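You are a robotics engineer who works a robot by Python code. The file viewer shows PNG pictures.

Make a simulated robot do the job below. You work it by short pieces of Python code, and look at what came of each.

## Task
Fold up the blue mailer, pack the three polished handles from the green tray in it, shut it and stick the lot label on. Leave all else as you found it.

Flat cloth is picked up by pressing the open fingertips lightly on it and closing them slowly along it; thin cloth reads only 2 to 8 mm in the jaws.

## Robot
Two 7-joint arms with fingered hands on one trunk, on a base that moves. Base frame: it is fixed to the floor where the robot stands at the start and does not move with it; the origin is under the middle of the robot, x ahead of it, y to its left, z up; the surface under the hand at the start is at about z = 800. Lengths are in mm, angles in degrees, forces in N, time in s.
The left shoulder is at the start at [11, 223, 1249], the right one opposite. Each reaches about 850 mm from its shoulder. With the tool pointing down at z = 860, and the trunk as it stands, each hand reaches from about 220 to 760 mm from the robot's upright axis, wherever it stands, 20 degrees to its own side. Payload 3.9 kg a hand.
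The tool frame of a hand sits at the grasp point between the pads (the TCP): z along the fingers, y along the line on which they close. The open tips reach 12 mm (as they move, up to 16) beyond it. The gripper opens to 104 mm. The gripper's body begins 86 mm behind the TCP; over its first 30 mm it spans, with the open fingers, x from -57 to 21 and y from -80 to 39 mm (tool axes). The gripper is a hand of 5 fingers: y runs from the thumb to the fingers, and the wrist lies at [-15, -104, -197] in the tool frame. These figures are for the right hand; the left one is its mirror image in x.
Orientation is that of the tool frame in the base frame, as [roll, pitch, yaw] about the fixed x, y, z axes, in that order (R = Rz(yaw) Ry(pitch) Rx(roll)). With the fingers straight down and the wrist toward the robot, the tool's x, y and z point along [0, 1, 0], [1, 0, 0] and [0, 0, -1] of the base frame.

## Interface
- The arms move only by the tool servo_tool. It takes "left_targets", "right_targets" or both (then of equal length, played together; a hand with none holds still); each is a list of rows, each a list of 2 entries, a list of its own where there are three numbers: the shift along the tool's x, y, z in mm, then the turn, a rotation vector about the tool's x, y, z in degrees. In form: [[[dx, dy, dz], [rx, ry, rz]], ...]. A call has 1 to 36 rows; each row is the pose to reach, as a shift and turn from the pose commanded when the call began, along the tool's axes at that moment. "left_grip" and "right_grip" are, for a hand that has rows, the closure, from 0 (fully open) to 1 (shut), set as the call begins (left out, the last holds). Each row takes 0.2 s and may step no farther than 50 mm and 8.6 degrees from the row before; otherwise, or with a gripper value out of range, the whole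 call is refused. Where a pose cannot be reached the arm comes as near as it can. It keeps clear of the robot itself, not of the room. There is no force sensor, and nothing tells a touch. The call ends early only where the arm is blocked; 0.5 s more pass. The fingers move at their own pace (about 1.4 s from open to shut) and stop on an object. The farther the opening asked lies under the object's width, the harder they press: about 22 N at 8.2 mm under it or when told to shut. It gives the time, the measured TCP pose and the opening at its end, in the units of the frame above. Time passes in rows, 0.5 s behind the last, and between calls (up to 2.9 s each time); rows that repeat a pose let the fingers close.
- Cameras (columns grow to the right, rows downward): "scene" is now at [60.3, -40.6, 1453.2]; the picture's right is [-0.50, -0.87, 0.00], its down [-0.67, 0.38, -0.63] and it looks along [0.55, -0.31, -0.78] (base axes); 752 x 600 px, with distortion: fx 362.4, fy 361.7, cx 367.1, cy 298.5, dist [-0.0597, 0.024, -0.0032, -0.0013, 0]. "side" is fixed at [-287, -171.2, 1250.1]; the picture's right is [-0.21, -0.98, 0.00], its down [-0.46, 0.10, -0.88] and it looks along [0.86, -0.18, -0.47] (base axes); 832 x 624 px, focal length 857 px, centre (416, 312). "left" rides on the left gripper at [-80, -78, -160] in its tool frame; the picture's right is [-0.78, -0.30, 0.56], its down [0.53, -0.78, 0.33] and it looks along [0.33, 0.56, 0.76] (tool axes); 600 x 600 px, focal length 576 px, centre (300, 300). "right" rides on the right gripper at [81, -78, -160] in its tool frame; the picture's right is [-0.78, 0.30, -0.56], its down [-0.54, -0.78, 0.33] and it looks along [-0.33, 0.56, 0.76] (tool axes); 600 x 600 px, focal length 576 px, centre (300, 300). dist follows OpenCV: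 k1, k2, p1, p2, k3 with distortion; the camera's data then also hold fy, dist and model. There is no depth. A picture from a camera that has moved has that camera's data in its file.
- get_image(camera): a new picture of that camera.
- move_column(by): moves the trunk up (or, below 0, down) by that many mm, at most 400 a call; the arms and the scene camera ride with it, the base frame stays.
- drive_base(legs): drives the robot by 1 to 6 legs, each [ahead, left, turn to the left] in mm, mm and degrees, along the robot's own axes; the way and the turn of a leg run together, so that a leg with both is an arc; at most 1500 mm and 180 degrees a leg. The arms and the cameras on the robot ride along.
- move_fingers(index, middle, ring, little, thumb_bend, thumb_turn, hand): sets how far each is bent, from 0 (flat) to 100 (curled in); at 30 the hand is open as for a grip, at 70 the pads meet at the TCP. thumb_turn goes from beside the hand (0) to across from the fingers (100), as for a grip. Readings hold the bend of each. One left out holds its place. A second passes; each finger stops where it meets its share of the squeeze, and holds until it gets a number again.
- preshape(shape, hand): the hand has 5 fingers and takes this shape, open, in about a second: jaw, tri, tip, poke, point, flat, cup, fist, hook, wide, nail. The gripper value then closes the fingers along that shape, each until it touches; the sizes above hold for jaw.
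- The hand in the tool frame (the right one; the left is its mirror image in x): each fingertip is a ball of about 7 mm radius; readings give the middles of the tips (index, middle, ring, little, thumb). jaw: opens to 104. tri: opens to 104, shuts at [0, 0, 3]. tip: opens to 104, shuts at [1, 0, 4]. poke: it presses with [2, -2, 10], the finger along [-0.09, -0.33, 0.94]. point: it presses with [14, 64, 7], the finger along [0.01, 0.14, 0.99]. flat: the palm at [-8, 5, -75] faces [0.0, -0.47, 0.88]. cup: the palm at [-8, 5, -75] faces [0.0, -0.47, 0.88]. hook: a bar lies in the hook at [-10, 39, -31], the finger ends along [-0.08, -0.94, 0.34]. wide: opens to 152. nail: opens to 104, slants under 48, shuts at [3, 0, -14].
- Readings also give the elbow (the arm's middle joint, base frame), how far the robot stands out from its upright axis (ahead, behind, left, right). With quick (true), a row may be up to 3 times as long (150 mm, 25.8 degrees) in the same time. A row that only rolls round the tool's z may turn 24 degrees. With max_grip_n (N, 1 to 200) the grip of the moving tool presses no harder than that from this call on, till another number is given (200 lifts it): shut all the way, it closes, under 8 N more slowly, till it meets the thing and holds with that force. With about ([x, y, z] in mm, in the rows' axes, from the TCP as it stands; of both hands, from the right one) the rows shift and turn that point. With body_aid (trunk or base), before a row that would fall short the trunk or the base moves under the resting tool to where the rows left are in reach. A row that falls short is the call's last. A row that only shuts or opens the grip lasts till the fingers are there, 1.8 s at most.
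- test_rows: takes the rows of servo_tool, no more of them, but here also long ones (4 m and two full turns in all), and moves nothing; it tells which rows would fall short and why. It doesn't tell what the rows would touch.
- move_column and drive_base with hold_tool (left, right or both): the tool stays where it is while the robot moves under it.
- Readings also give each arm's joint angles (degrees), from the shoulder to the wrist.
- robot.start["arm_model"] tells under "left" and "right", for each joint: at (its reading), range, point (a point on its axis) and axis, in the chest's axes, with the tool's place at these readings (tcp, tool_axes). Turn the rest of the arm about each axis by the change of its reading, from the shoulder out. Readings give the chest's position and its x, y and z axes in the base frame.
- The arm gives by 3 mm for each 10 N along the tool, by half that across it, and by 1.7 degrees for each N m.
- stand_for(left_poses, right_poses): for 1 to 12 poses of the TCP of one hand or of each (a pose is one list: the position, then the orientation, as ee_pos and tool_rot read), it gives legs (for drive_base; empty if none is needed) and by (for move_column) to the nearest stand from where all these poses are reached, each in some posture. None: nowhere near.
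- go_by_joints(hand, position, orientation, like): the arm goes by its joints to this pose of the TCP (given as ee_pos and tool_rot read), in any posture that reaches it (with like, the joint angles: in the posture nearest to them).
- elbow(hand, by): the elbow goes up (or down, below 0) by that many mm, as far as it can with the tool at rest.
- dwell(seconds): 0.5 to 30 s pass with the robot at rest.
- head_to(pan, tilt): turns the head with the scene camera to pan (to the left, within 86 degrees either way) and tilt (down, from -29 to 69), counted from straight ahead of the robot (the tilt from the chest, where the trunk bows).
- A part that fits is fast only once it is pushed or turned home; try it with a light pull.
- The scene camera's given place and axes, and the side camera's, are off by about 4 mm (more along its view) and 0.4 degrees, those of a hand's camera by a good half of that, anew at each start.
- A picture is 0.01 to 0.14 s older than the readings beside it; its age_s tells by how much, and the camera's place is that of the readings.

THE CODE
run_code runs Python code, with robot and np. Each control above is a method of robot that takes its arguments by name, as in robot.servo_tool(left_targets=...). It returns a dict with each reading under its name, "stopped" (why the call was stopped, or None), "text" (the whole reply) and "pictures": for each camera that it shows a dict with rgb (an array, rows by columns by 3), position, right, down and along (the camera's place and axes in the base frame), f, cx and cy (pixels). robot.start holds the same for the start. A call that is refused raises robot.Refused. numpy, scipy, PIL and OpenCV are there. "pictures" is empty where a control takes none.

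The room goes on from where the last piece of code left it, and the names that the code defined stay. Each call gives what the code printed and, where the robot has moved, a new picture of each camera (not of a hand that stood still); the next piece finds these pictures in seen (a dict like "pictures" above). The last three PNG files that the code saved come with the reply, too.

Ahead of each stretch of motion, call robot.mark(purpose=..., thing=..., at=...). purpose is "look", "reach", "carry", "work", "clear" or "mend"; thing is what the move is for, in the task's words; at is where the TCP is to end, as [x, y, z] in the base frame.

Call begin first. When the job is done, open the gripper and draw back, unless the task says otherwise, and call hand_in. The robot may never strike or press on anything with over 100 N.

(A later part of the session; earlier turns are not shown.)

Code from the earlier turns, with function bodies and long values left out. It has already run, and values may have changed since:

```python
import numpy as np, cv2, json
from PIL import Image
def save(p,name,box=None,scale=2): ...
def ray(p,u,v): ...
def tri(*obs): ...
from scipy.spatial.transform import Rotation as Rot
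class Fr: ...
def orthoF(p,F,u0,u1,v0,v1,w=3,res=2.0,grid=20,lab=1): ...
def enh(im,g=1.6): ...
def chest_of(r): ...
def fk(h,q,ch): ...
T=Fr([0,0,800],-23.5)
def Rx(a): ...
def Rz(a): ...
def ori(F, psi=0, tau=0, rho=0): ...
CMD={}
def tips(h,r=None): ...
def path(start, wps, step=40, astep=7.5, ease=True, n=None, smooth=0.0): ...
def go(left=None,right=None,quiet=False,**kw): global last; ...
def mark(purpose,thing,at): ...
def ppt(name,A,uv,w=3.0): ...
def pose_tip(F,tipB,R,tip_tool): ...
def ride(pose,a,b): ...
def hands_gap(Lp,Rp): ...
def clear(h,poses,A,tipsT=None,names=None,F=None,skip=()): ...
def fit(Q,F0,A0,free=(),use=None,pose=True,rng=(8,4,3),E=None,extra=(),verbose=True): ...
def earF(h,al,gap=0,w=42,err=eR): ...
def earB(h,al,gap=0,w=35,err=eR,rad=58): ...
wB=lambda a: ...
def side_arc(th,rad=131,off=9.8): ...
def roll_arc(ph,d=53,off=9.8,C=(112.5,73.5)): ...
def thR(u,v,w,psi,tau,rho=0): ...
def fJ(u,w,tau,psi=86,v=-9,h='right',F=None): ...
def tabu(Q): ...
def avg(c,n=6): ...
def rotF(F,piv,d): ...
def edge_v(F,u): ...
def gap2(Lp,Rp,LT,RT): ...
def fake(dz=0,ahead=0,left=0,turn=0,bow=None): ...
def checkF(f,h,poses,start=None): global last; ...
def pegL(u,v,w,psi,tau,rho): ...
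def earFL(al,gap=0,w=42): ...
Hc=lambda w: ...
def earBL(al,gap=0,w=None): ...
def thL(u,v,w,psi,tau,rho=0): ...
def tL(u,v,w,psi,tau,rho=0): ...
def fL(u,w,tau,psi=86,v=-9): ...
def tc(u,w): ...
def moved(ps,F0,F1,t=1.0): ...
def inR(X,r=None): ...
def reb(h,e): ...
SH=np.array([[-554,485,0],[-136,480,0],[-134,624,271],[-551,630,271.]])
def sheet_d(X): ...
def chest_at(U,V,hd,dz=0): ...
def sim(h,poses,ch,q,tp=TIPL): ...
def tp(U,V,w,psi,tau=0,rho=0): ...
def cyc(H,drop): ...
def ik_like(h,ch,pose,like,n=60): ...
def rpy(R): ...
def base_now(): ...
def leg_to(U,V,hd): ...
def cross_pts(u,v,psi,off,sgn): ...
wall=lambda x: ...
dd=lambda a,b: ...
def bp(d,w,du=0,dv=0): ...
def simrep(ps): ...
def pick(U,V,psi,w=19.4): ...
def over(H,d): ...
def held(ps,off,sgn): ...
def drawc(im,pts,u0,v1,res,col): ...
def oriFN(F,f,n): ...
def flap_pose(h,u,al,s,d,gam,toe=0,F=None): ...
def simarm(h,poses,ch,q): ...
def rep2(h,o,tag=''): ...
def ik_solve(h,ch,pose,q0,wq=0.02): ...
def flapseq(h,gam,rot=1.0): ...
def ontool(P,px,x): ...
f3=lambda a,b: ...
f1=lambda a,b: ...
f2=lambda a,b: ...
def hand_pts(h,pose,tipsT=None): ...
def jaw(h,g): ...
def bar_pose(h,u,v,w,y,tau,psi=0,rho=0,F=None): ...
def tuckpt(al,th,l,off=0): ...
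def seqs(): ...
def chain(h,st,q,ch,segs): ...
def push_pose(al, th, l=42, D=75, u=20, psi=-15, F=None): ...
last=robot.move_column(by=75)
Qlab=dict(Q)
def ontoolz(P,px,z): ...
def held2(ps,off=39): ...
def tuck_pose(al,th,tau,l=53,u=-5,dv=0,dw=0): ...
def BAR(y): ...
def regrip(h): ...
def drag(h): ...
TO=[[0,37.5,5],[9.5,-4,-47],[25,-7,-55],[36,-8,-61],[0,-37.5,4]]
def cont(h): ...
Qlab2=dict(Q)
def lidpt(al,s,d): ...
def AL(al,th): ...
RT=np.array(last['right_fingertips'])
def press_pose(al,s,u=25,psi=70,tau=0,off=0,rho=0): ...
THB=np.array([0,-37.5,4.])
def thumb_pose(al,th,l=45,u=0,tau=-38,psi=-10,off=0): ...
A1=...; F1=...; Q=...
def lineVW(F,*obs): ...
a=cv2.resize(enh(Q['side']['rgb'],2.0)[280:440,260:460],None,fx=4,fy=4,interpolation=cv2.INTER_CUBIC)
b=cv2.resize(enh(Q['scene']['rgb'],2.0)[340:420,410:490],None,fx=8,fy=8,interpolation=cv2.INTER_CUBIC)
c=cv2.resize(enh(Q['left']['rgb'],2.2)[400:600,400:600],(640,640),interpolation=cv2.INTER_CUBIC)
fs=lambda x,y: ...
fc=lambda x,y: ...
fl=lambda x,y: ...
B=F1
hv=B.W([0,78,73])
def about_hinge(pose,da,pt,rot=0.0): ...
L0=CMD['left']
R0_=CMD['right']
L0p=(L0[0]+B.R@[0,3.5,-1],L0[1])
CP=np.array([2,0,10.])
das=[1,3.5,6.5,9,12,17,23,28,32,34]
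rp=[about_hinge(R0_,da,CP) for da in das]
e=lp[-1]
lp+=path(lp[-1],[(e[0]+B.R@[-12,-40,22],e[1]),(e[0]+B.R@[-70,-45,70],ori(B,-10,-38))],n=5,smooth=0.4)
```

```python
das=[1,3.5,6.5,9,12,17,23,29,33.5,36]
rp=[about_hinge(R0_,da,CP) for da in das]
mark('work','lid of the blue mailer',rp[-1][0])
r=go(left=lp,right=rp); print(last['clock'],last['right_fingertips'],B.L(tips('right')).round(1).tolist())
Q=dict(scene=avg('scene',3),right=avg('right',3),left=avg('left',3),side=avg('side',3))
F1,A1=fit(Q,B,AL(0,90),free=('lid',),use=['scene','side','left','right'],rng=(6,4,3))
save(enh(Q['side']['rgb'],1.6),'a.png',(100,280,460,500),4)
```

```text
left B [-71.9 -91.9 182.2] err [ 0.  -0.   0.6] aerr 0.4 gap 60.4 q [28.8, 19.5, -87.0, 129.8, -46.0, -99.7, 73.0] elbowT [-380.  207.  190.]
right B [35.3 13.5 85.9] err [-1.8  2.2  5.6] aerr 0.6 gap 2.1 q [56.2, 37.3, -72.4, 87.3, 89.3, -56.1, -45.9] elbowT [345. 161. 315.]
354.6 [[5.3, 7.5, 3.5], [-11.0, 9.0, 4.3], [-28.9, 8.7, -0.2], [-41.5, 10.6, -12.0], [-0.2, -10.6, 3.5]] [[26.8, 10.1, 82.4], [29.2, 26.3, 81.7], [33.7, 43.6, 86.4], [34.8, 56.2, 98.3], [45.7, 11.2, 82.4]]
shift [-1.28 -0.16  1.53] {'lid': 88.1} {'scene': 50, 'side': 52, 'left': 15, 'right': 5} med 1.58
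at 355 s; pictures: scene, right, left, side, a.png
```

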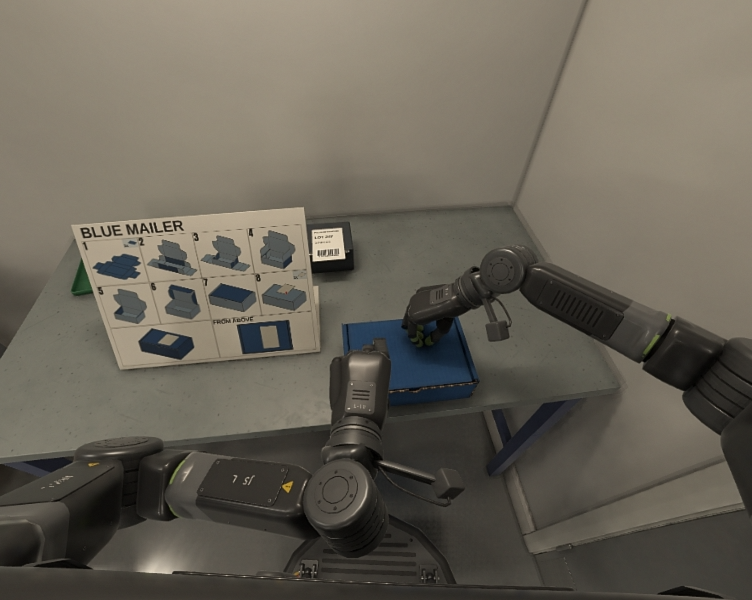

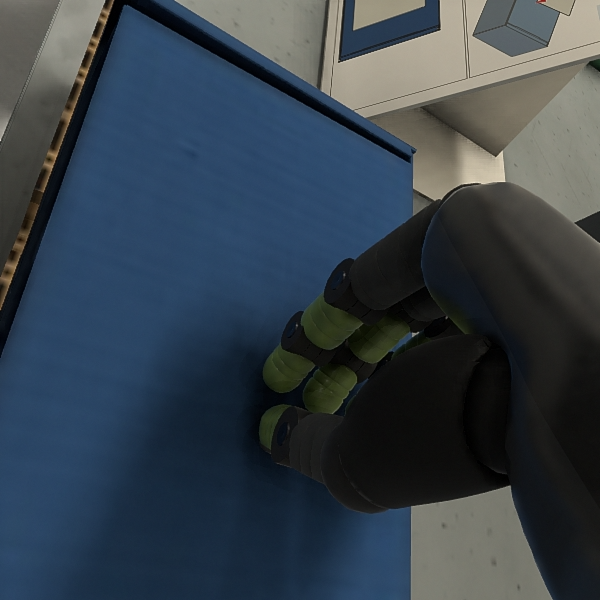

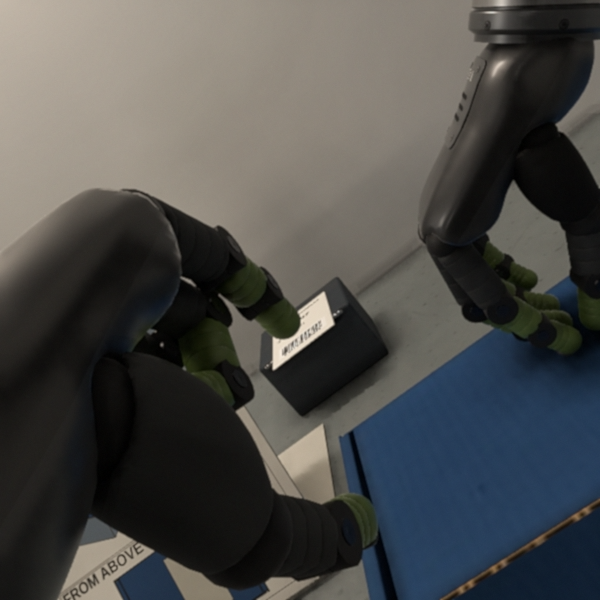

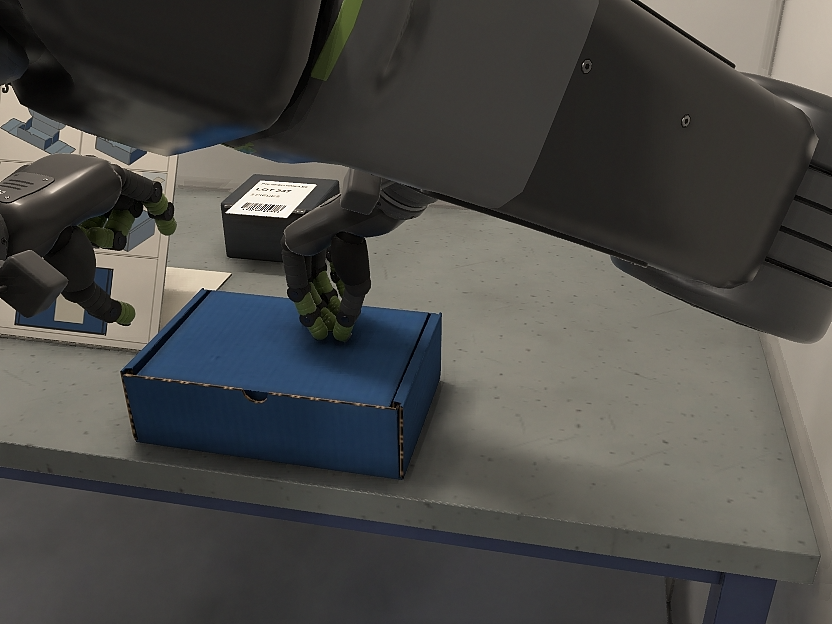

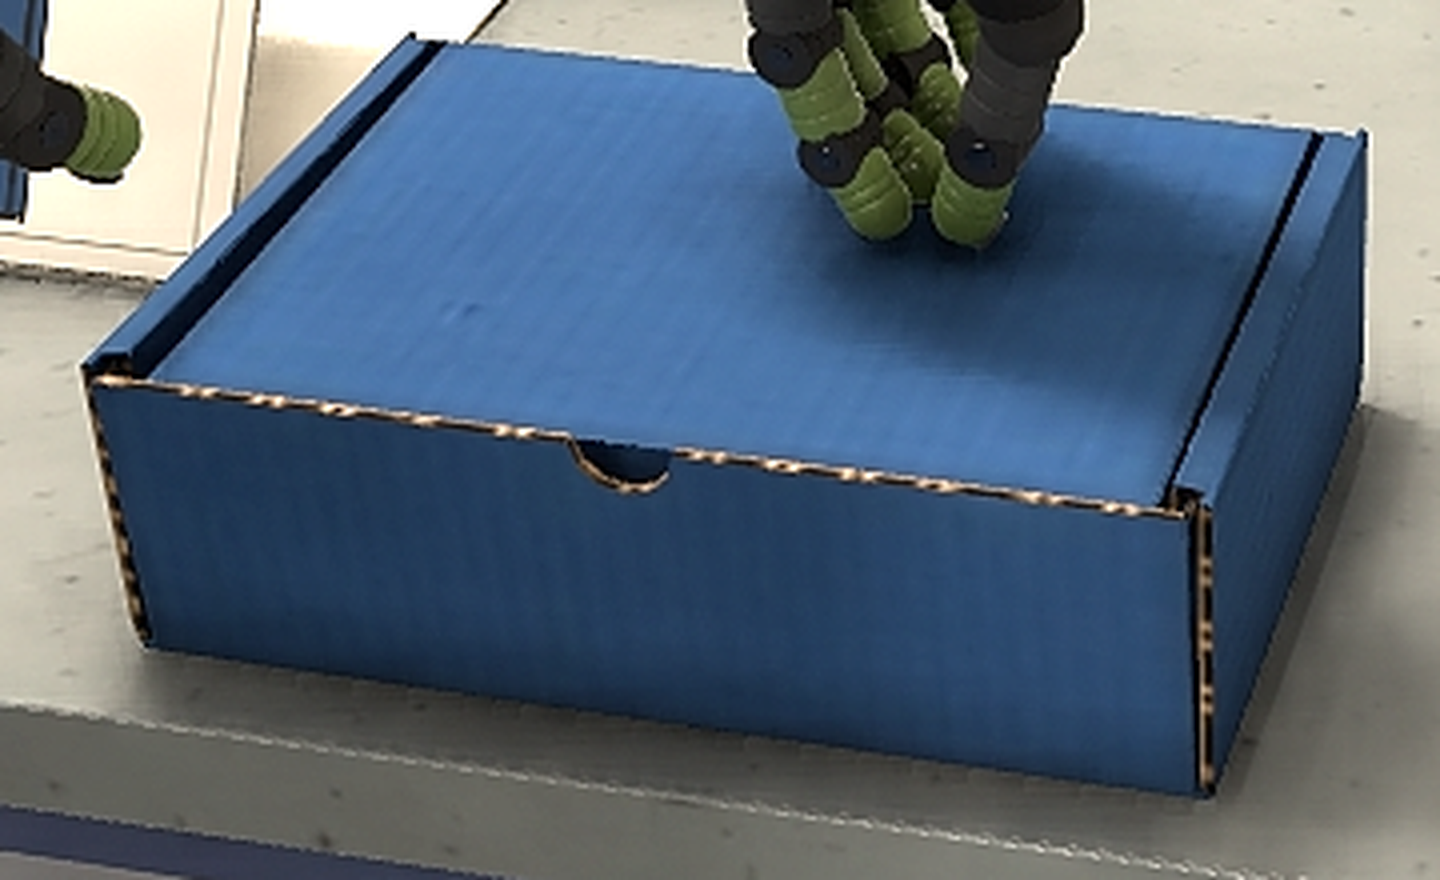

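```python
Qlab3=dict(Q)
def crop(P,box,s,g=1.0): return cv2.resize(enh(P['rgb'],g)[box[1]:box[3],box[0]:box[2]],None,fx=s,fy=s,interpolation=cv2.INTER_CUBIC)
a=crop(Qlab2['right'],(40,0,290,175),4,1.0); b=crop(Qlab3['side'],(210,165,350,265),7,1.0)
Image.fromarray(np.hstack([a,b])).save('a.png')
c=crop(Qlab3['left'],(250,270,400,420),5,1.2); d_=crop(Qlab['left'],(250,125,400,275),5,1.2); e=crop(Qlab3['scene'],(298,212,360,274),12,1.0)
Image.fromarray(np.hstack([c[:744],d_[:744]])).save('b.png'); Image.fromarray(e).save('c.png')
```

```text
at 355 s; pictures: a.png, b.png, c.png
```

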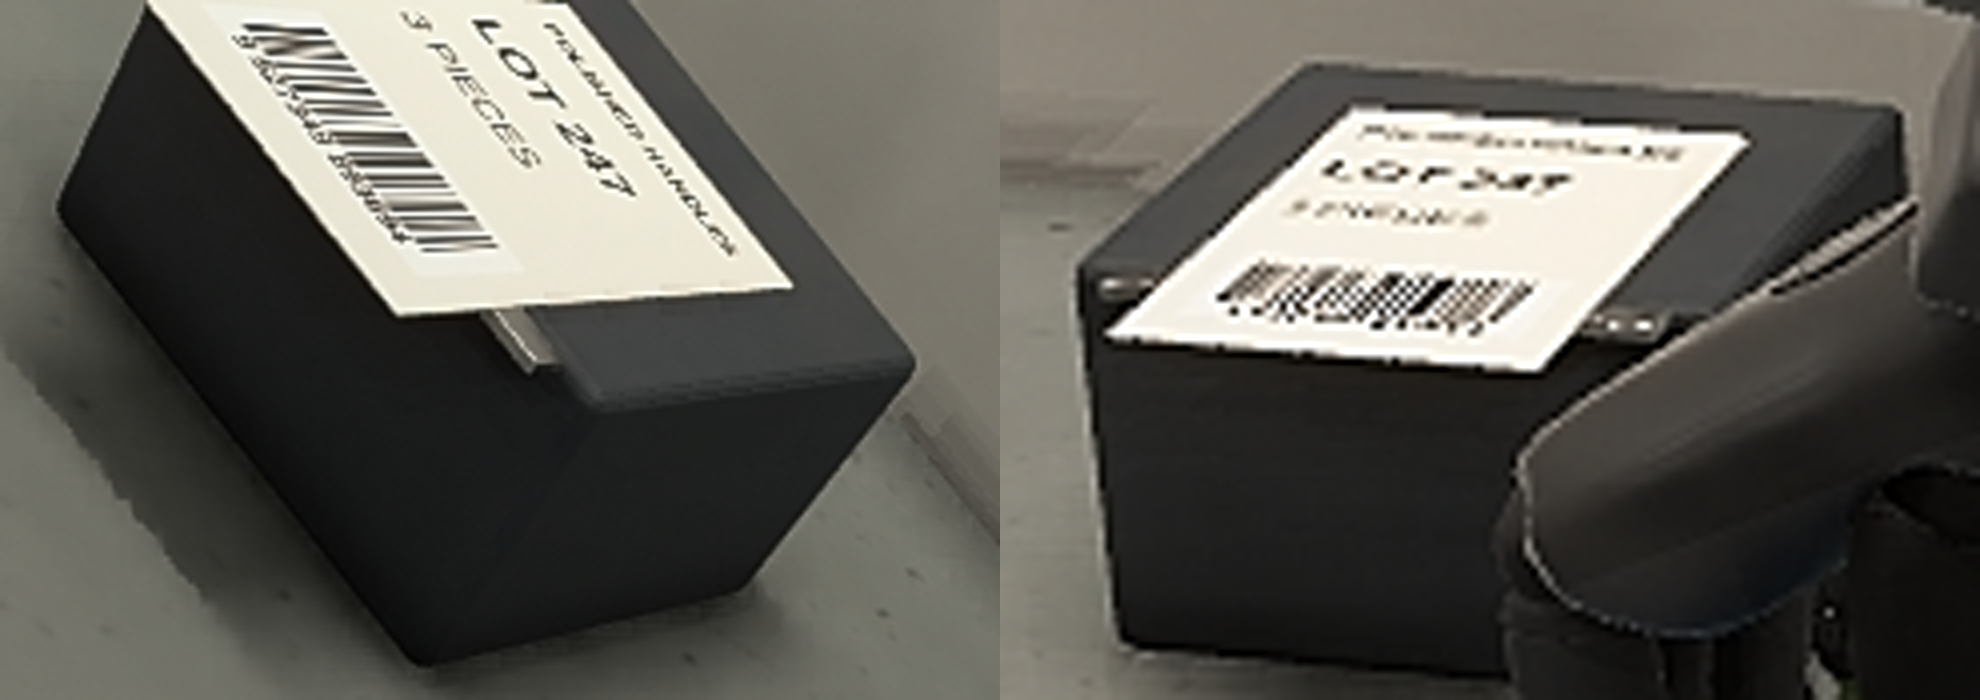

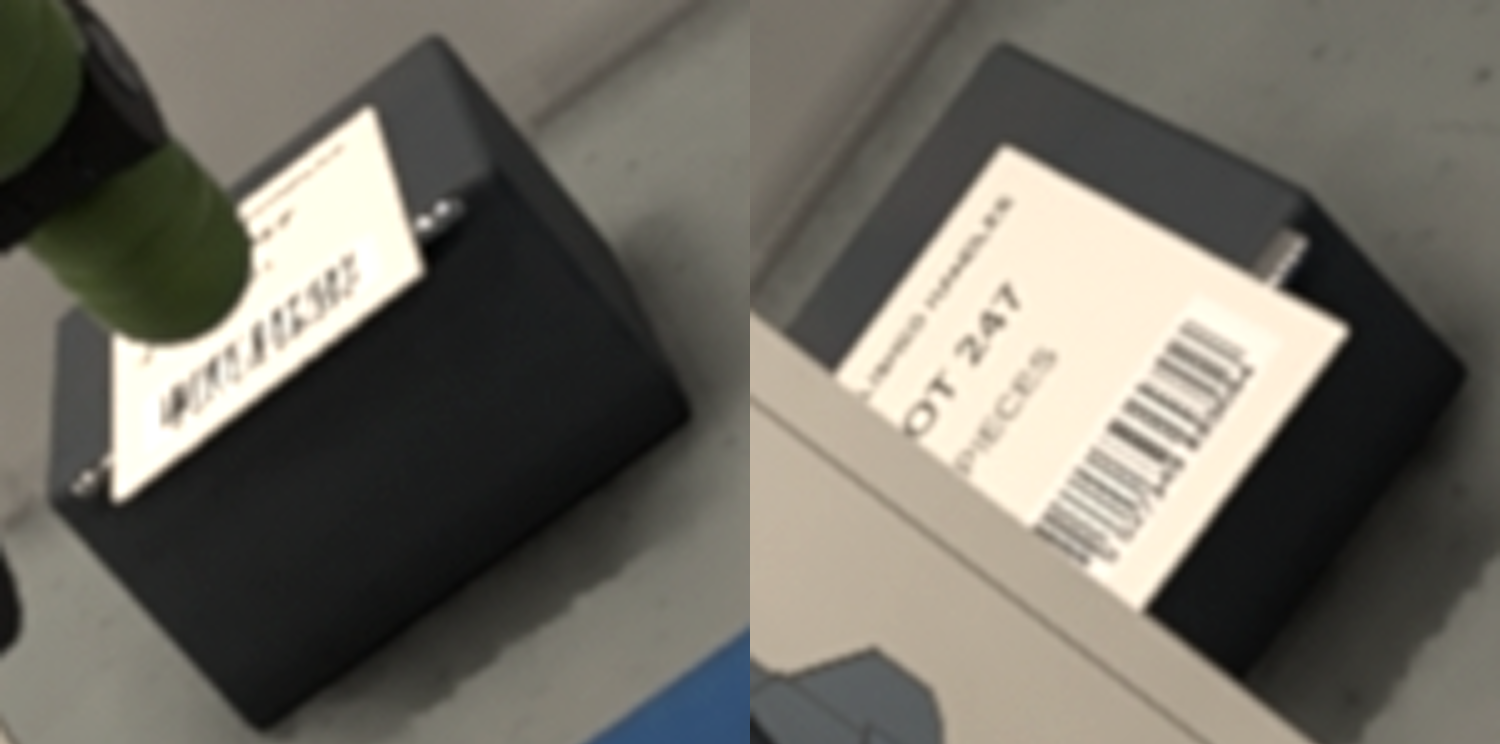

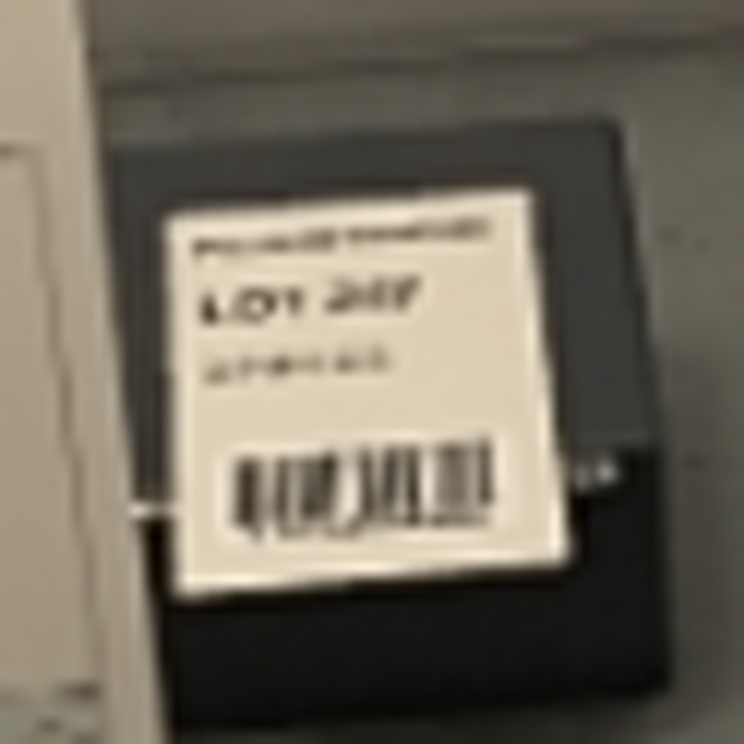

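```python
cv_=lambda P,box,s,x0=0:(lambda x,y:(P,(x-x0+0.5)/s+box[0]-0.5,(y+0.5)/s+box[1]-0.5))
r2=cv_(Qlab2['right'],(40,0),4); s3=cv_(Qlab3['side'],(210,165),7,1000); l3=cv_(Qlab3['left'],(250,270),5); l1=cv_(Qlab['left'],(250,125),5,750); c3=cv_(Qlab3['scene'],(298,212),12)
LB_={}
for n,obs in dict(FR=[r2(397,317),s3(1545,373),l3(426,274),l1(1353,329),c3(571,561)],BR=[r2(794,288),s3(1752,136),l3(373,106),l1(1004,143),c3(530,189)],
  FL=[s3(1103,336),l3(113,505),c3(177,595),r2(146,2)],BL=[s3(1355,107),c3(166,214)],barR=[r2(530,372),s3(1652,335),l3(463,208),l1(1308,245)],barL=[s3(1102,290),l3(76,492)],
  boxFRtop=[r2(595,412),l3(497,172),l1(1307,187)],boxFRbot=[r2(424,666),l3(690,414),l1(1466,373)],boxBRtop=[r2(915,364),l3(437,36),l1(1002,42),s3(1900,108)]).items():
    X,e=tri(*obs); LB_[n]=T.L(X); print(n,(T.L(X)+[0,0,1.6]).round(1),e)
print(np.linalg.norm(LB_['FR']-LB_['FL']),np.linalg.norm(LB_['FR']-LB_['BR']),np.degrees(np.arctan2(*(LB_['BR']-LB_['FR'])[[0,1]])))
P=Qlab3['side']; print(T.L(P['position']))
# the instruction sheet, square on
o=SH[0];e1=SH[1]-o;e2=SH[3]-o
class SF:
    @staticmethod
    def W(X): return T.W(o-[0,0,1.6]+X[...,:1]*e1/np.linalg.norm(e1)+X[...,1:2]*e2/np.linalg.norm(e2))
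im=orthoF(Qlab3['scene'],SF,0,420,0,310,w=0,res=3,grid=0); Image.fromarray(enh(im,1.0)).save('a.png')
im=orthoF(Qlab2['side'],SF,215,420,0,200,w=0,res=5,grid=0); Image.fromarray(enh(im,1.0)).save('b.png')
```

```text
FR [-60.  682.1  75.9] [1.1, 1.1, 2.4, 1.1, 0.9]
BR [-58.8 797.1  76.8] [0.8, 0.4, 2.0, 1.4, 0.9]
FL [-138.7  689.3   72.3] [2.4, 3.1, 2.1, 3.5]
BL [-135.6  799.1   77. ] [0.3, 0.3]
barR [-49.  706.9  73.4] [0.4, 0.8, 1.9, 1.4]
barL [-154.8  722.1   68.8] [0.1, 0.1]
boxFRtop [-39.5 716.6  72.3] [0.6, 2.3, 2.6]
boxFRbot [-40.2 717.6   1.7] [0.5, 1.7, 1.4]
boxBRtop [-38.5 822.6  73.9] [0.6, 2.2, 1.5, 1.1]
79.16935563884083 114.98829926839677 0.6005959195901579
[ 273.52566316 -201.95340091  453.34328351]
at 355 s; pictures: a.png, b.png
```

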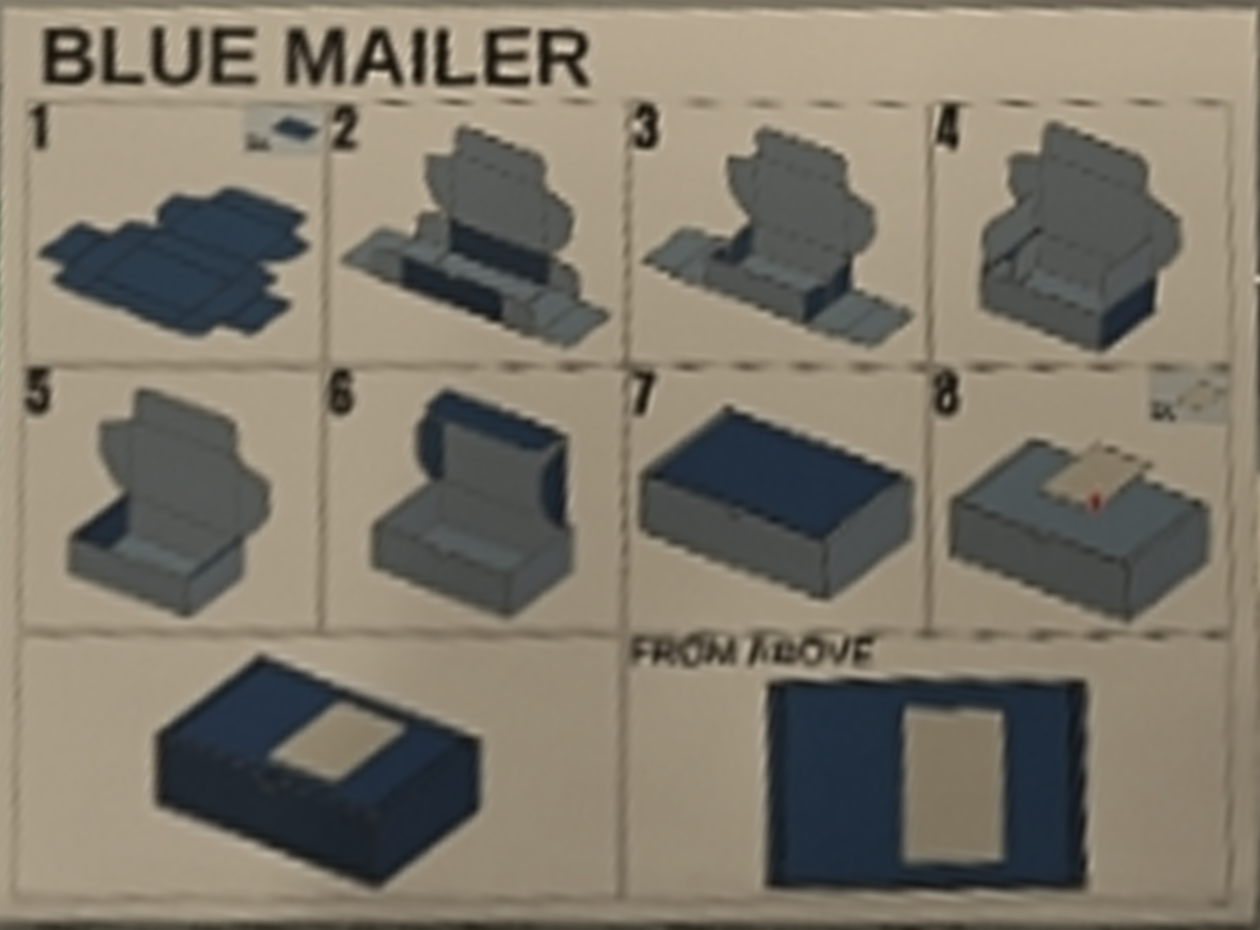

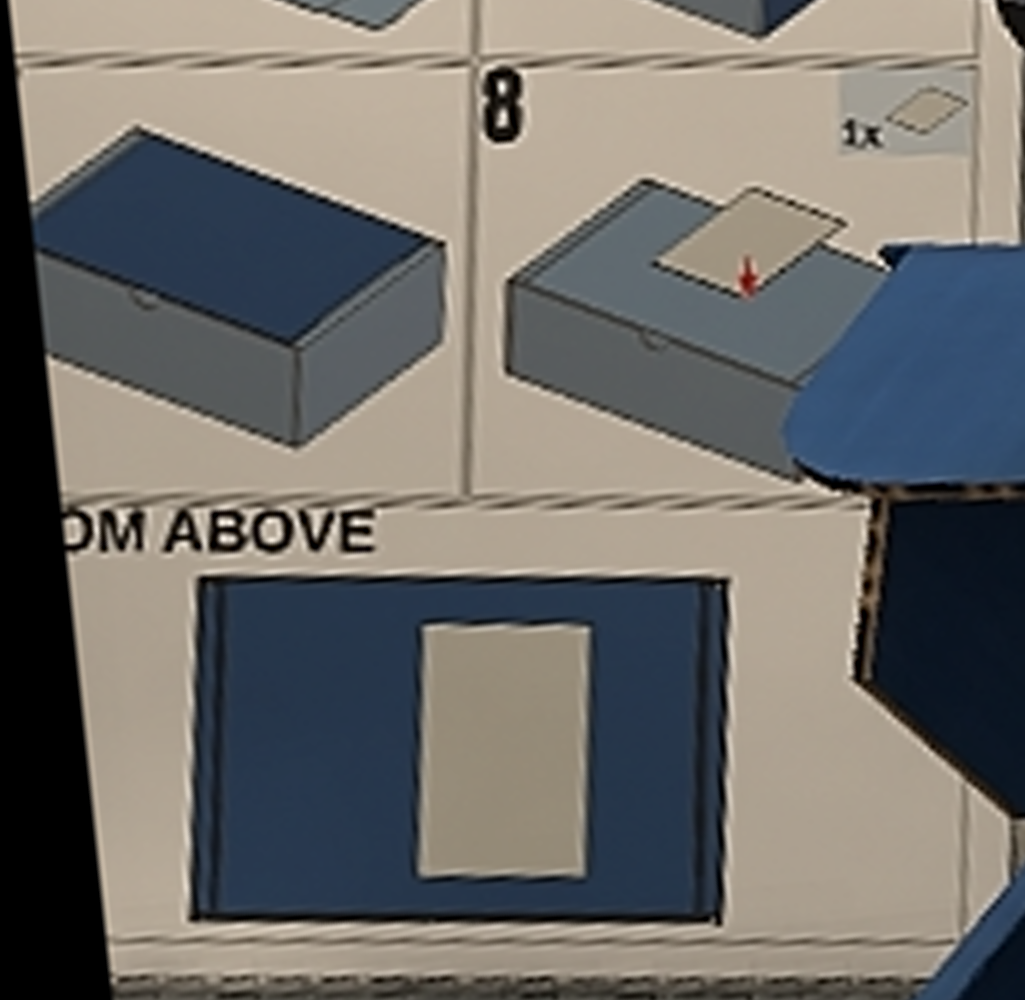

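```python
R0_=CMD['right']; RS=(B.W([128,40,128]),ori(B,68,0))
rp=[(R0_[0]+[0,0,6],R0_[1]),(R0_[0]+[0,0,18],R0_[1])]; rp+=path(rp[-1],[(R0_[0]+B.R@[20,6,38],R0_[1]),RS],step=40,smooth=0.4,ease=False)
o=simarm('right',rp,chest_of(last),last['right_joint angles']); rep2('right',o)
if o[:,0].max()<402:
    mark('clear','lid of the blue mailer',RS[0])
    r=go(right=rp)
    Q=dict(scene=avg('scene',3),right=avg('right',3),left=avg('left',3),side=avg('side',3))
    Image.fromarray(np.vstack([crop(Qlab3['side'],(100,275,460,490),3,1.6),crop(Q['side'],(100,275,460,490),3,1.6)])).save('a.png')
```

```text
right elbU 343..375 elbz 319 wrU 265 reach 480..498 margin [111  61  75  56  68  55 123] q [ 59  45 -68  83  96 -60 -49]
right B [124.4  42.7 125.8] err [-3.6  2.7 -2.2] aerr 0.4 gap 2.2 q [58.3, 44.7, -66.3, 83.6, 95.1, -60.7, -48.7] elbowT [372. 141. 339.]
at 356 s; pictures: scene, right, side, a.png
```

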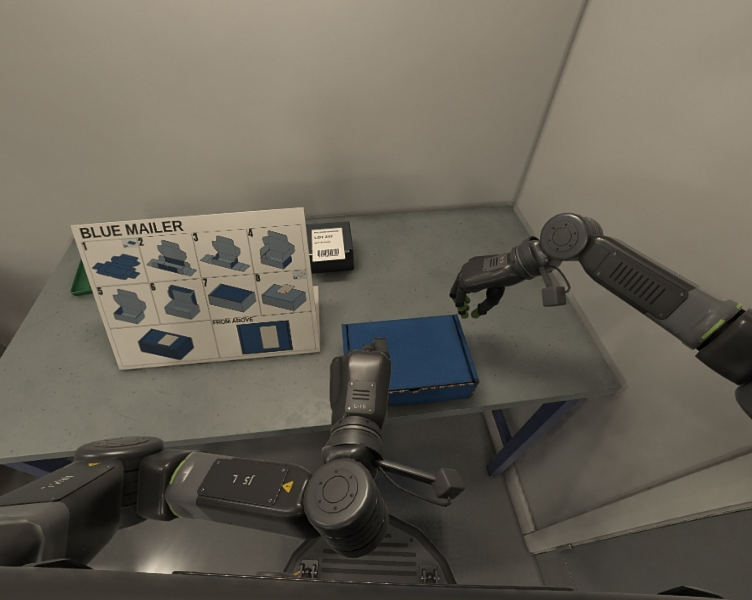

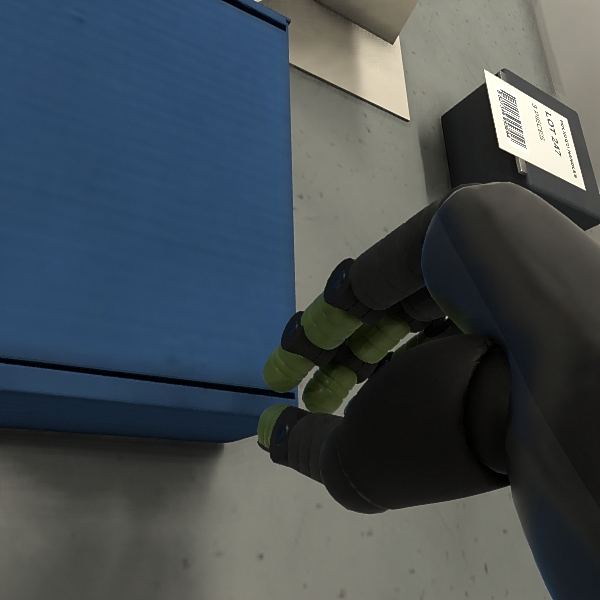

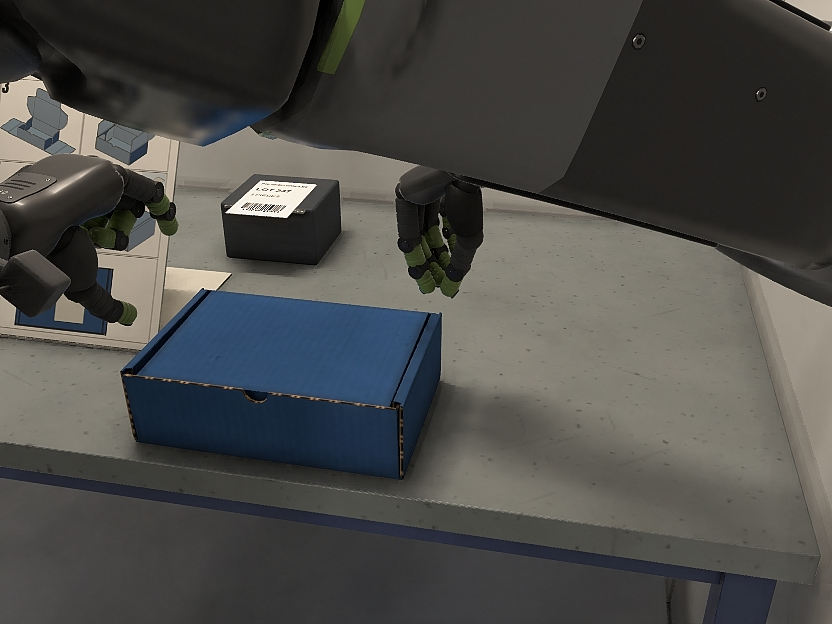

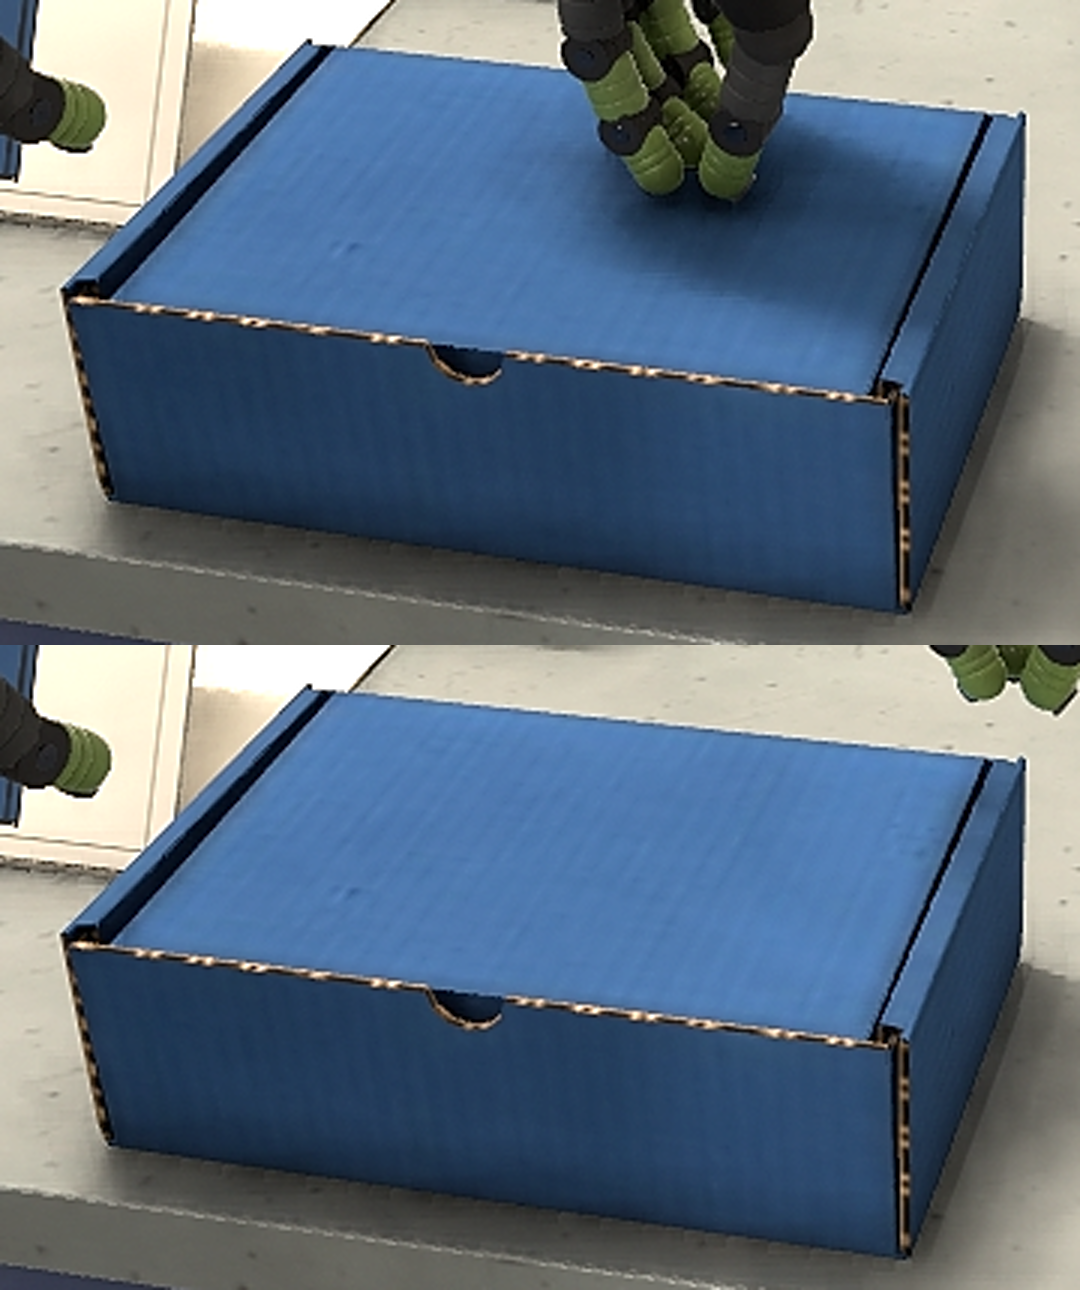

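```python
Qlab4=dict(Q)
a=crop(Q['right'],(430,50,600,220),6,1.0); b=crop(Q['side'],(210,165,350,275),7,1.0)
Image.fromarray(np.hstack([a[:770],b[:770]])[:,:2000]).save('a.png')
def oriI(F,psi,dl,roll=0):
    # thumb on top, fingers ahead; psi: fingers point to the left; dl: fingers point down
    R=np.c_[[1,0,0],[0,0,-1],[0,1,0]].astype(float)
    return F.R@Rz(psi+1e-9)@Rx(-dl+1e-9)@R@Rz(roll+1e-9)
print((T.R.T@oriI(T,10,10)).round(2))
PIN=np.array([0,0,3.5])
def lab_pose(U,V,w,psi,dl): return pose_tip(T,[U,V,w-1.6],oriI(T,psi,dl),PIN)
TI=[[0,18,4],[9.5,-4,-47],[25,-7,-55],[36,-8,-61],[0,-18,3]]
cur=last['robot x, y, heading']
for V_ in (50,80):
    ch=chest_at(-96,V_,-32.8,18.5)
    for psi,dl in ((0,0),(8,0),(14,0),(14,8)):
        G=lab_pose(-96,695,76,psi,dl)
        q,e=ik_solve('left',ch,G,np.array([55,10,-85,60,-20,-60,-100.]))
        o=simarm('left',[G],ch,q); pts=fk('left',q,ch)[2]
        hp=hand_pts('left',G,TI); sd=[sheet_d(c)-r_ for c,r_ in hp]
        arm=min(sheet_d(pts[4]+(pts[5]-pts[4])*t) for t in np.linspace(0,1,8))-52
        rep2('left',o,'V%d psi%d dl%d e%.1f sheet %.0f(%d) arm %.0f box %s'%(V_,psi,dl,e,min(sd),np.argmin(sd),arm,list(clear('left',[G],AL(0,90),TI).values())[0]))
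```

```text
[[ 0.98  0.03 -0.17]
 [ 0.17 -0.17  0.97]
 [-0.   -0.98 -0.17]]
V50 psi0 dl0 e0.0 sheet 2(10) arm 38 box (47.0, 0, 0) left elbU -335..-335 elbz 257 wrU -81 reach 545..545 margin [115  37  70  66 161  54  76] q [ 49  14 -77  68  -3 -61 -96]
V50 psi8 dl0 e0.0 sheet 10(10) arm 49 box (47.5, 0, 0) left elbU -304..-304 elbz 254 wrU -53 reach 560..560 margin [114  31  73  60 159  48  79] q [ 48   8 -74  62  -5 -67 -93]
V50 psi14 dl0 e0.0 sheet 14(10) arm 56 box (47.8, 0, 0) left elbU -279..-279 elbz 255 wrU -33 reach 574..574 margin [115  27  75  54 157  45  82] q [ 49   4 -72  56  -7 -70 -90]
V50 psi14 dl8 e0.0 sheet 14(10) arm 53 box (76.4, 0, 0) left elbU -282..-282 elbz 263 wrU -37 reach 571..571 margin [116  28  78  56 161  43  75] q [ 50   5 -69  58   3 -72 -97]
V80 psi0 dl0 e0.0 sheet 2(10) arm 37 box (47.0, 0, 0) left elbU -348..-348 elbz 249 wrU -81 reach 523..523 margin [112  39  70  69 159  49  78] q [ 46  16 -77  75  -5 -66 -94]
V80 psi8 dl0 e0.0 sheet 10(10) arm 46 box (47.5, 0, 0) left elbU -319..-319 elbz 244 wrU -53 reach 539..539 margin [112  34  72  68 157  43  81] q [ 46  11 -75  70  -7 -72 -91]
V80 psi14 dl0 e0.0 sheet 14(10) arm 51 box (47.8, 0, 0) left elbU -295..-295 elbz 243 wrU -33 reach 553..553 margin [112  29  74  63 156  40  83] q [ 46   6 -73  65  -8 -75 -89]
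V80 psi14 dl8 e0.0 sheet 14(10) arm 47 box (76.4, 0, 0) left elbU -298..-298 elbz 251 wrU -37 reach 549..549 margin [114  30  77  65 162  38  77] q [ 48   7 -70  67   2 -77 -95]
at 356 s; pictures: a.png
```

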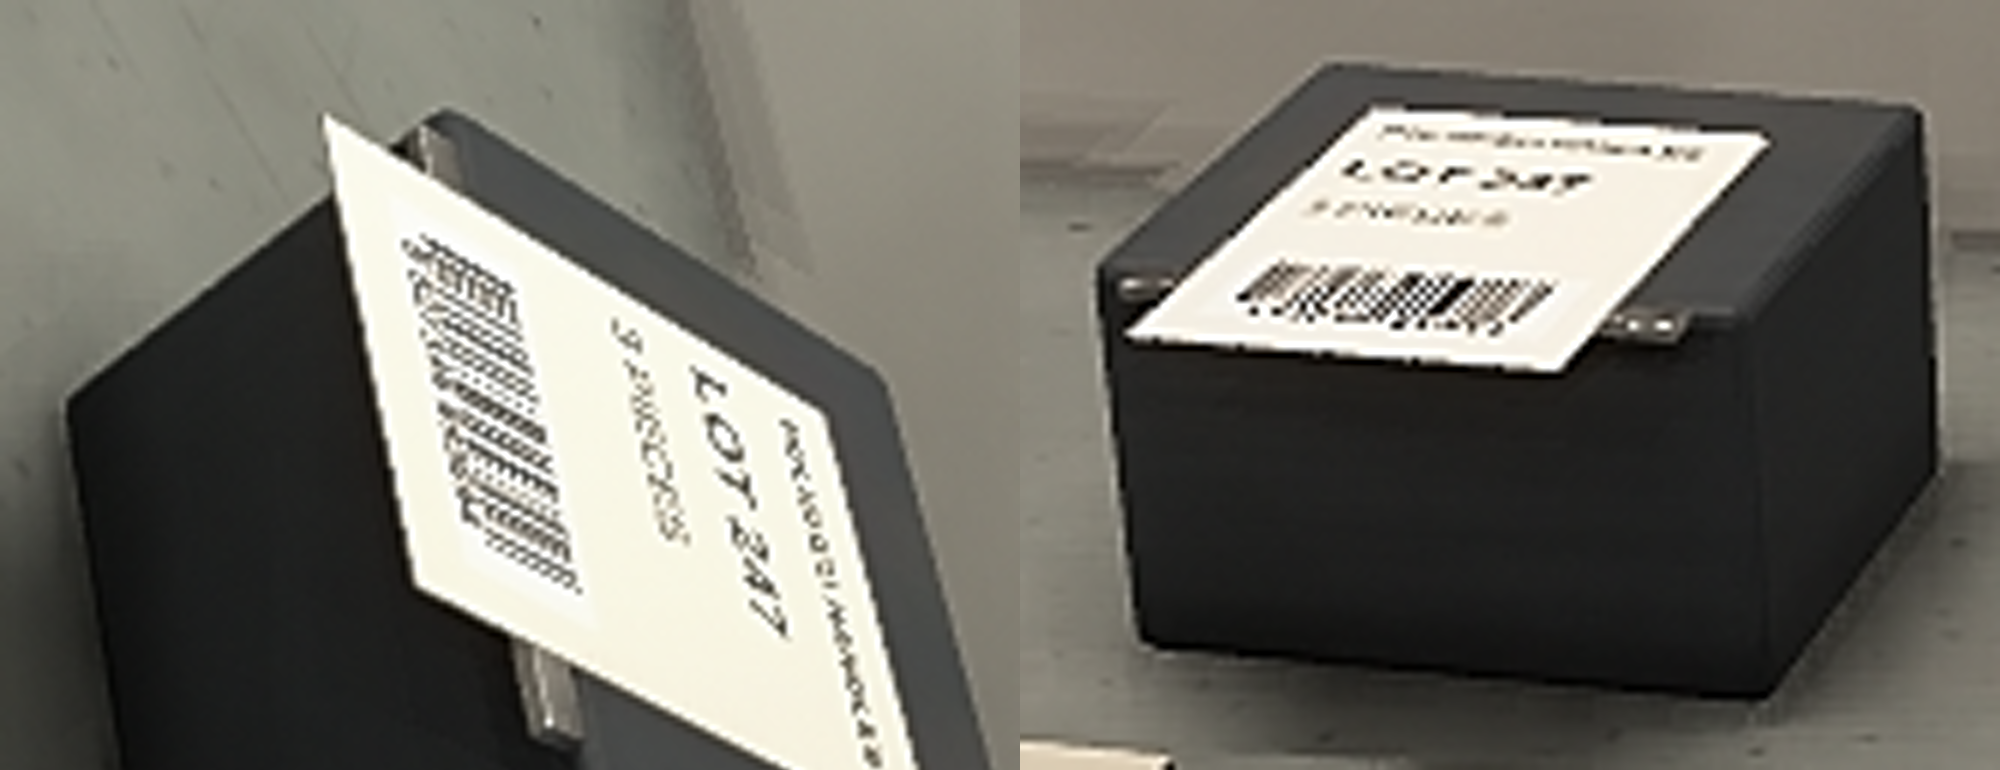

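```python
r4=cv_(Q['right'],(430,50),6)
for n,obs in dict(FR=[r2(397,317),s3(1545,373),l3(426,274),l1(1353,329),c3(571,561),r4(417,586)],FL=[s3(1103,336),l3(113,505),c3(177,595),r4(324,113)],BL=[s3(1355,107),c3(166,214),r4(822,411)],barR=[r2(530,372),s3(1652,335),l3(463,208),l1(1308,245),r4(535,735)]).items():
    X,e=tri(*obs); LB_[n]=T.L(X); print(n,(T.L(X)+[0,0,1.6]).round(1),e)
cr,cd,ca=np.array([-0.78,-0.30,0.56]),np.array([0.53,-0.78,0.33]),np.array([0.33,0.56,0.76])
CAMB=np.array([np.array([-80,-78,-160])+a*cr+b*cd+c*ca for a in (-23,0,23) for b in (-23,0,23) for c in (3,-14,-30)])
def camd(pose): return min(sheet_d(pose[0]+pose[1]@x) for x in CAMB)
ch=chest_at(-96,85,-32.8,18.5)
for U_,psi,dl in ((-97,14,3),(-97,20,3),(-97,26,3),(-88,20,3),(-88,26,3)):
    G=lab_pose(U_,695,76,psi,dl); q,e=ik_solve('left',ch,G,np.array([50,5,-72,60,-5,-70,-90.])); o=simarm('left',[G],ch,q)
    hp=hand_pts('left',G,TI); sd=[sheet_d(c)-r_ if j!=10 else 99 for j,(c,r_) in enumerate(hp)]
    rep2('left',o,'U%d psi%d cam %.0f hand %.0f(%d)'%(U_,psi,camd(G),min(sd),np.argmin(sd)))
```

```text
FR [-60.  681.7  76.4] [0.7, 1.3, 2.6, 1.0, 0.8, 1.0]
FL [-138.1  683.2   76.2] [0.6, 2.3, 1.4, 0.8]
BL [-135.4  797.    78.1] [0.7, 0.7, 0.7]
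barR [-49.  706.9  73.5] [0.3, 0.8, 1.9, 1.3, 0.3]
U-97 psi14 cam 31 hand 33(11) left elbU -300..-300 elbz 246 wrU -35 reach 547..547 margin [112  30  74  65 160  38  82] q [ 46   7 -73  67  -4 -77 -90]
U-97 psi20 cam 35 hand 45(11) left elbU -276..-276 elbz 249 wrU -16 reach 562..562 margin [113  26  75  59 159  35  85] q [ 47   3 -72  61  -5 -80 -87]
U-97 psi26 cam 43 hand 58(11) left elbU -251..-251 elbz 254 wrU 2 reach 578..578 margin [114  22  77  53 159  33  88] q [ 48  -1 -70  55  -5 -82 -84]
U-88 psi20 cam 37 hand 52(11) left elbU -267..-267 elbz 250 wrU -7 reach 567..567 margin [114  25  75  57 159  36  85] q [ 48   2 -72  59  -5 -79 -87]
U-88 psi26 cam 46 hand 66(11) left elbU -241..-241 elbz 257 wrU 11 reach 583..583 margin [115  20  76  50 158  34  88] q [ 49  -3 -71  52  -6 -81 -84]
at 356 s; pictures: none, as the robot has not moved
```

```python
B=Fr(B.o-0.6*B.u,B.hd+0.7); A=AL(-0.5,90)
F1,A1=fit(Q,B,A,free=(),use=['scene','side','right'],rng=(6,4,3)); B=F1; print(T.L(B.o),B.hd-T.hd)
cur=last['robot x, y, heading']; b=T.W([-96,62,0]); new=[b[0],b[1],cur[2]]; ch=chest_at(-96,62,cur[2],18.5)
st=ride(CMD['left'],cur,new); q0=np.array(last['left_joint angles'])
PRE=lab_pose(-88,652,80,14,3); G=lab_pose(-98.5,694,76.3,14,3)
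VIA=lab_pose(-62,575,135,10,6)
qv,e=ik_solve('left',ch,VIA,np.array([48,6,-75,80,-8,-85,-90.])); print(qv.round(),e)
def jpath(h,ch,qs,astep=8.0,step=45):
    Qd=[qs[0]]
    for a,b_ in zip(qs,qs[1:]): Qd+=[a+(b_-a)*t for t in np.linspace(0,1,61)[1:]]
    Ps=[fk(h,q,ch)[:2] for q in Qd]; return Ps
dense=jpath('left',ch,[q0,qv]); off=st[0]-dense[0][0]
wps=[(p+off*(1-i/60),R) for i,(p,R) in enumerate(dense)][6::6]
lp=path(st,wps+[PRE],step=45,astep=8.3,smooth=0.6)
print(len(lp),[T.L(x[0]).round().astype(int).tolist() for x in lp[::3]])
o=simarm('left',lp+[G],ch,q0); rep2('left',o)
print('cam-sheet',min(camd(x) for x in lp),'hand-sheet',min(sheet_d(c)-r_ for x in lp for j,(c,r_) in enumerate(hand_pts('left',x,TO)) if j!=10),clear('left',lp,A,TO),hands_gap(lp,[ride(CMD['right'],cur,new)]))
PL=pose_tip(B,[20,-47,98],oriI(B,14,14),PIN)
ps=path(G,[lab_pose(-90,660,100,14,6),lab_pose(-20,520,135,14,8),PL]); o2=simarm('left',ps,ch,o[-1,8:]); rep2('left',o2,'lay')
```

```text
shift [-2.71  1.36  0.15] {} {'scene': 34, 'side': 45, 'right': 4} med 0.95
[ 31.14987003 417.2851715   -1.58637419] -1.1141370838273303
[ 44.   9. -74.  93.  -2. -97. -93.] 0.0027121490349561045
25 [[-42, 394, 176], [-51, 416, 156], [-61, 439, 144], [-70, 464, 138], [-75, 490, 137], [-75, 517, 138], [-71, 545, 137], [-64, 574, 131], [-87, 649, 79]]
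 left elbU -378..-281 elbz 192 wrU -17 reach 309..561 margin [ 95  29  36  15 119  11 102] q [  68    6 -110   62   25  -69  -69]
cam-sheet 71.07545107420174 hand-sheet 46.02192379010876 {'back': (18.4, 22, 8), 'lid': (18.7, 22, 8), 'dustL': (25.4, 22, 7), 'topL': (26.5, 22, 7), 'outL': (28.2, 22, 7)} (100, 'row', 24, (0, 7))
lay left elbU -294..-162 elbz 300 wrU 102 reach 471..547 margin [ 99   6  38  53 133   7 103] q [  58  -17 -108   87   31 -108  -49]
at 356 s; pictures: none, as the robot has not moved
```

```python
for U_,V_,dh,psi in ((-96,55,0,8),(-80,55,0,8),(-80,55,-4,8),(-80,45,-4,5)):
    b=T.W([U_,V_,0]); new=[b[0],b[1],cur[2]+dh]; ch=chest_at(U_,V_,new[2],18.5); st=ride(CMD['left'],cur,new)
    PRE=lab_pose(-98.5+42*np.sin(np.radians(psi)),652,80,psi,3); G=lab_pose(-98.5,694,76.3,psi,3); VIA=lab_pose(-70,585,142,psi,6)
    qv,e=ik_solve('left',ch,VIA,np.array([48,6,-75,80,-8,-85,-90.]))
    dense=jpath('left',ch,[q0,qv]); off=st[0]-dense[0][0]
    lp=path(st,[(p+off*(1-i/60),R) for i,(p,R) in enumerate(dense)][6::6]+[PRE],step=45,astep=8.3,smooth=0.6)
    o=simarm('left',lp+[G],ch,q0); print(U_,V_,dh,psi,len(lp),'cam',round(camd(G)),round(min(camd(x) for x in lp)),'hand',round(min(sheet_d(c)-r_ for x in lp+[G] for j,(c,r_) in enumerate(hand_pts('left',x,TI)) if j!=10)),list(clear('left',lp,A,TO).values())[0],'R elbow',T.L(ride((np.array(last['right_elbow']),np.eye(3)),cur,new)[0]).round()); rep2('left',o)
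    PL=pose_tip(B,[20,-47,98],oriI(B,psi,14),PIN)
    ps=path(G,[lab_pose(-92,660,100,psi,6),lab_pose(-20,520,135,psi,8),PL,(PL[0]+B.R@[0,-45,5],PL[1])]); o2=simarm('left',ps,ch,o[-1,8:]); rep2('left',o2,'lay')
```

```text
-96 55 0 8 25 cam 27 66 hand 26 (24.1, 22, 8) R elbow [372. 198. 339.]
 left elbU -378..-297 elbz 192 wrU -31 reach 309..553 margin [ 96  32  34  15 119  12 101] q [  70    9 -112   65   23  -64  -71]
lay left elbU -310..-158 elbz 298 wrU 85 reach 457..537 margin [ 97   5  35  49 133   4 101] q [  58  -18 -111   94   31 -111  -48]
-80 55 0 8 25 cam 27 66 hand 26 (24.1, 22, 8) R elbow [388. 198. 339.]
 left elbU -362..-296 elbz 192 wrU -30 reach 309..546 margin [ 95  34  33  15 119  12 102] q [  70   11 -113   68   23  -64  -70]
lay left elbU -309..-154 elbz 296 wrU 85 reach 445..530 margin [ 97   7  35  46 133   3 102] q [  58  -16 -112   98   30 -112  -46]
-80 55 -4 8 25 cam 27 66 hand 26 (24.1, 22, 8) R elbow [397. 165. 339.]
 left elbU -347..-300 elbz 192 wrU -29 reach 308..533 margin [ 95  39  34  15 119  11 102] q [  70   16 -112   72   22  -66  -68]
lay left elbU -311..-147 elbz 291 wrU 85 reach 435..517 margin [ 97  10  35  44 134   1 104] q [  57  -13 -110   99   30 -114  -45]
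-80 45 -4 5 25 cam 24 63 hand 24 (23.0, 22, 8) R elbow [397. 155. 339.]
 left elbU -347..-304 elbz 192 wrU -37 reach 308..534 margin [ 94  40  32  15 119  13 102] q [  71   17 -114   72   22  -62  -69]
lay left elbU -316..-153 elbz 300 wrU 76 reach 432..518 margin [ 95  11  33  43 133   4 103] q [  60  -12 -112  101   31 -111  -46]
at 356 s; pictures: none, as the robot has not moved
```

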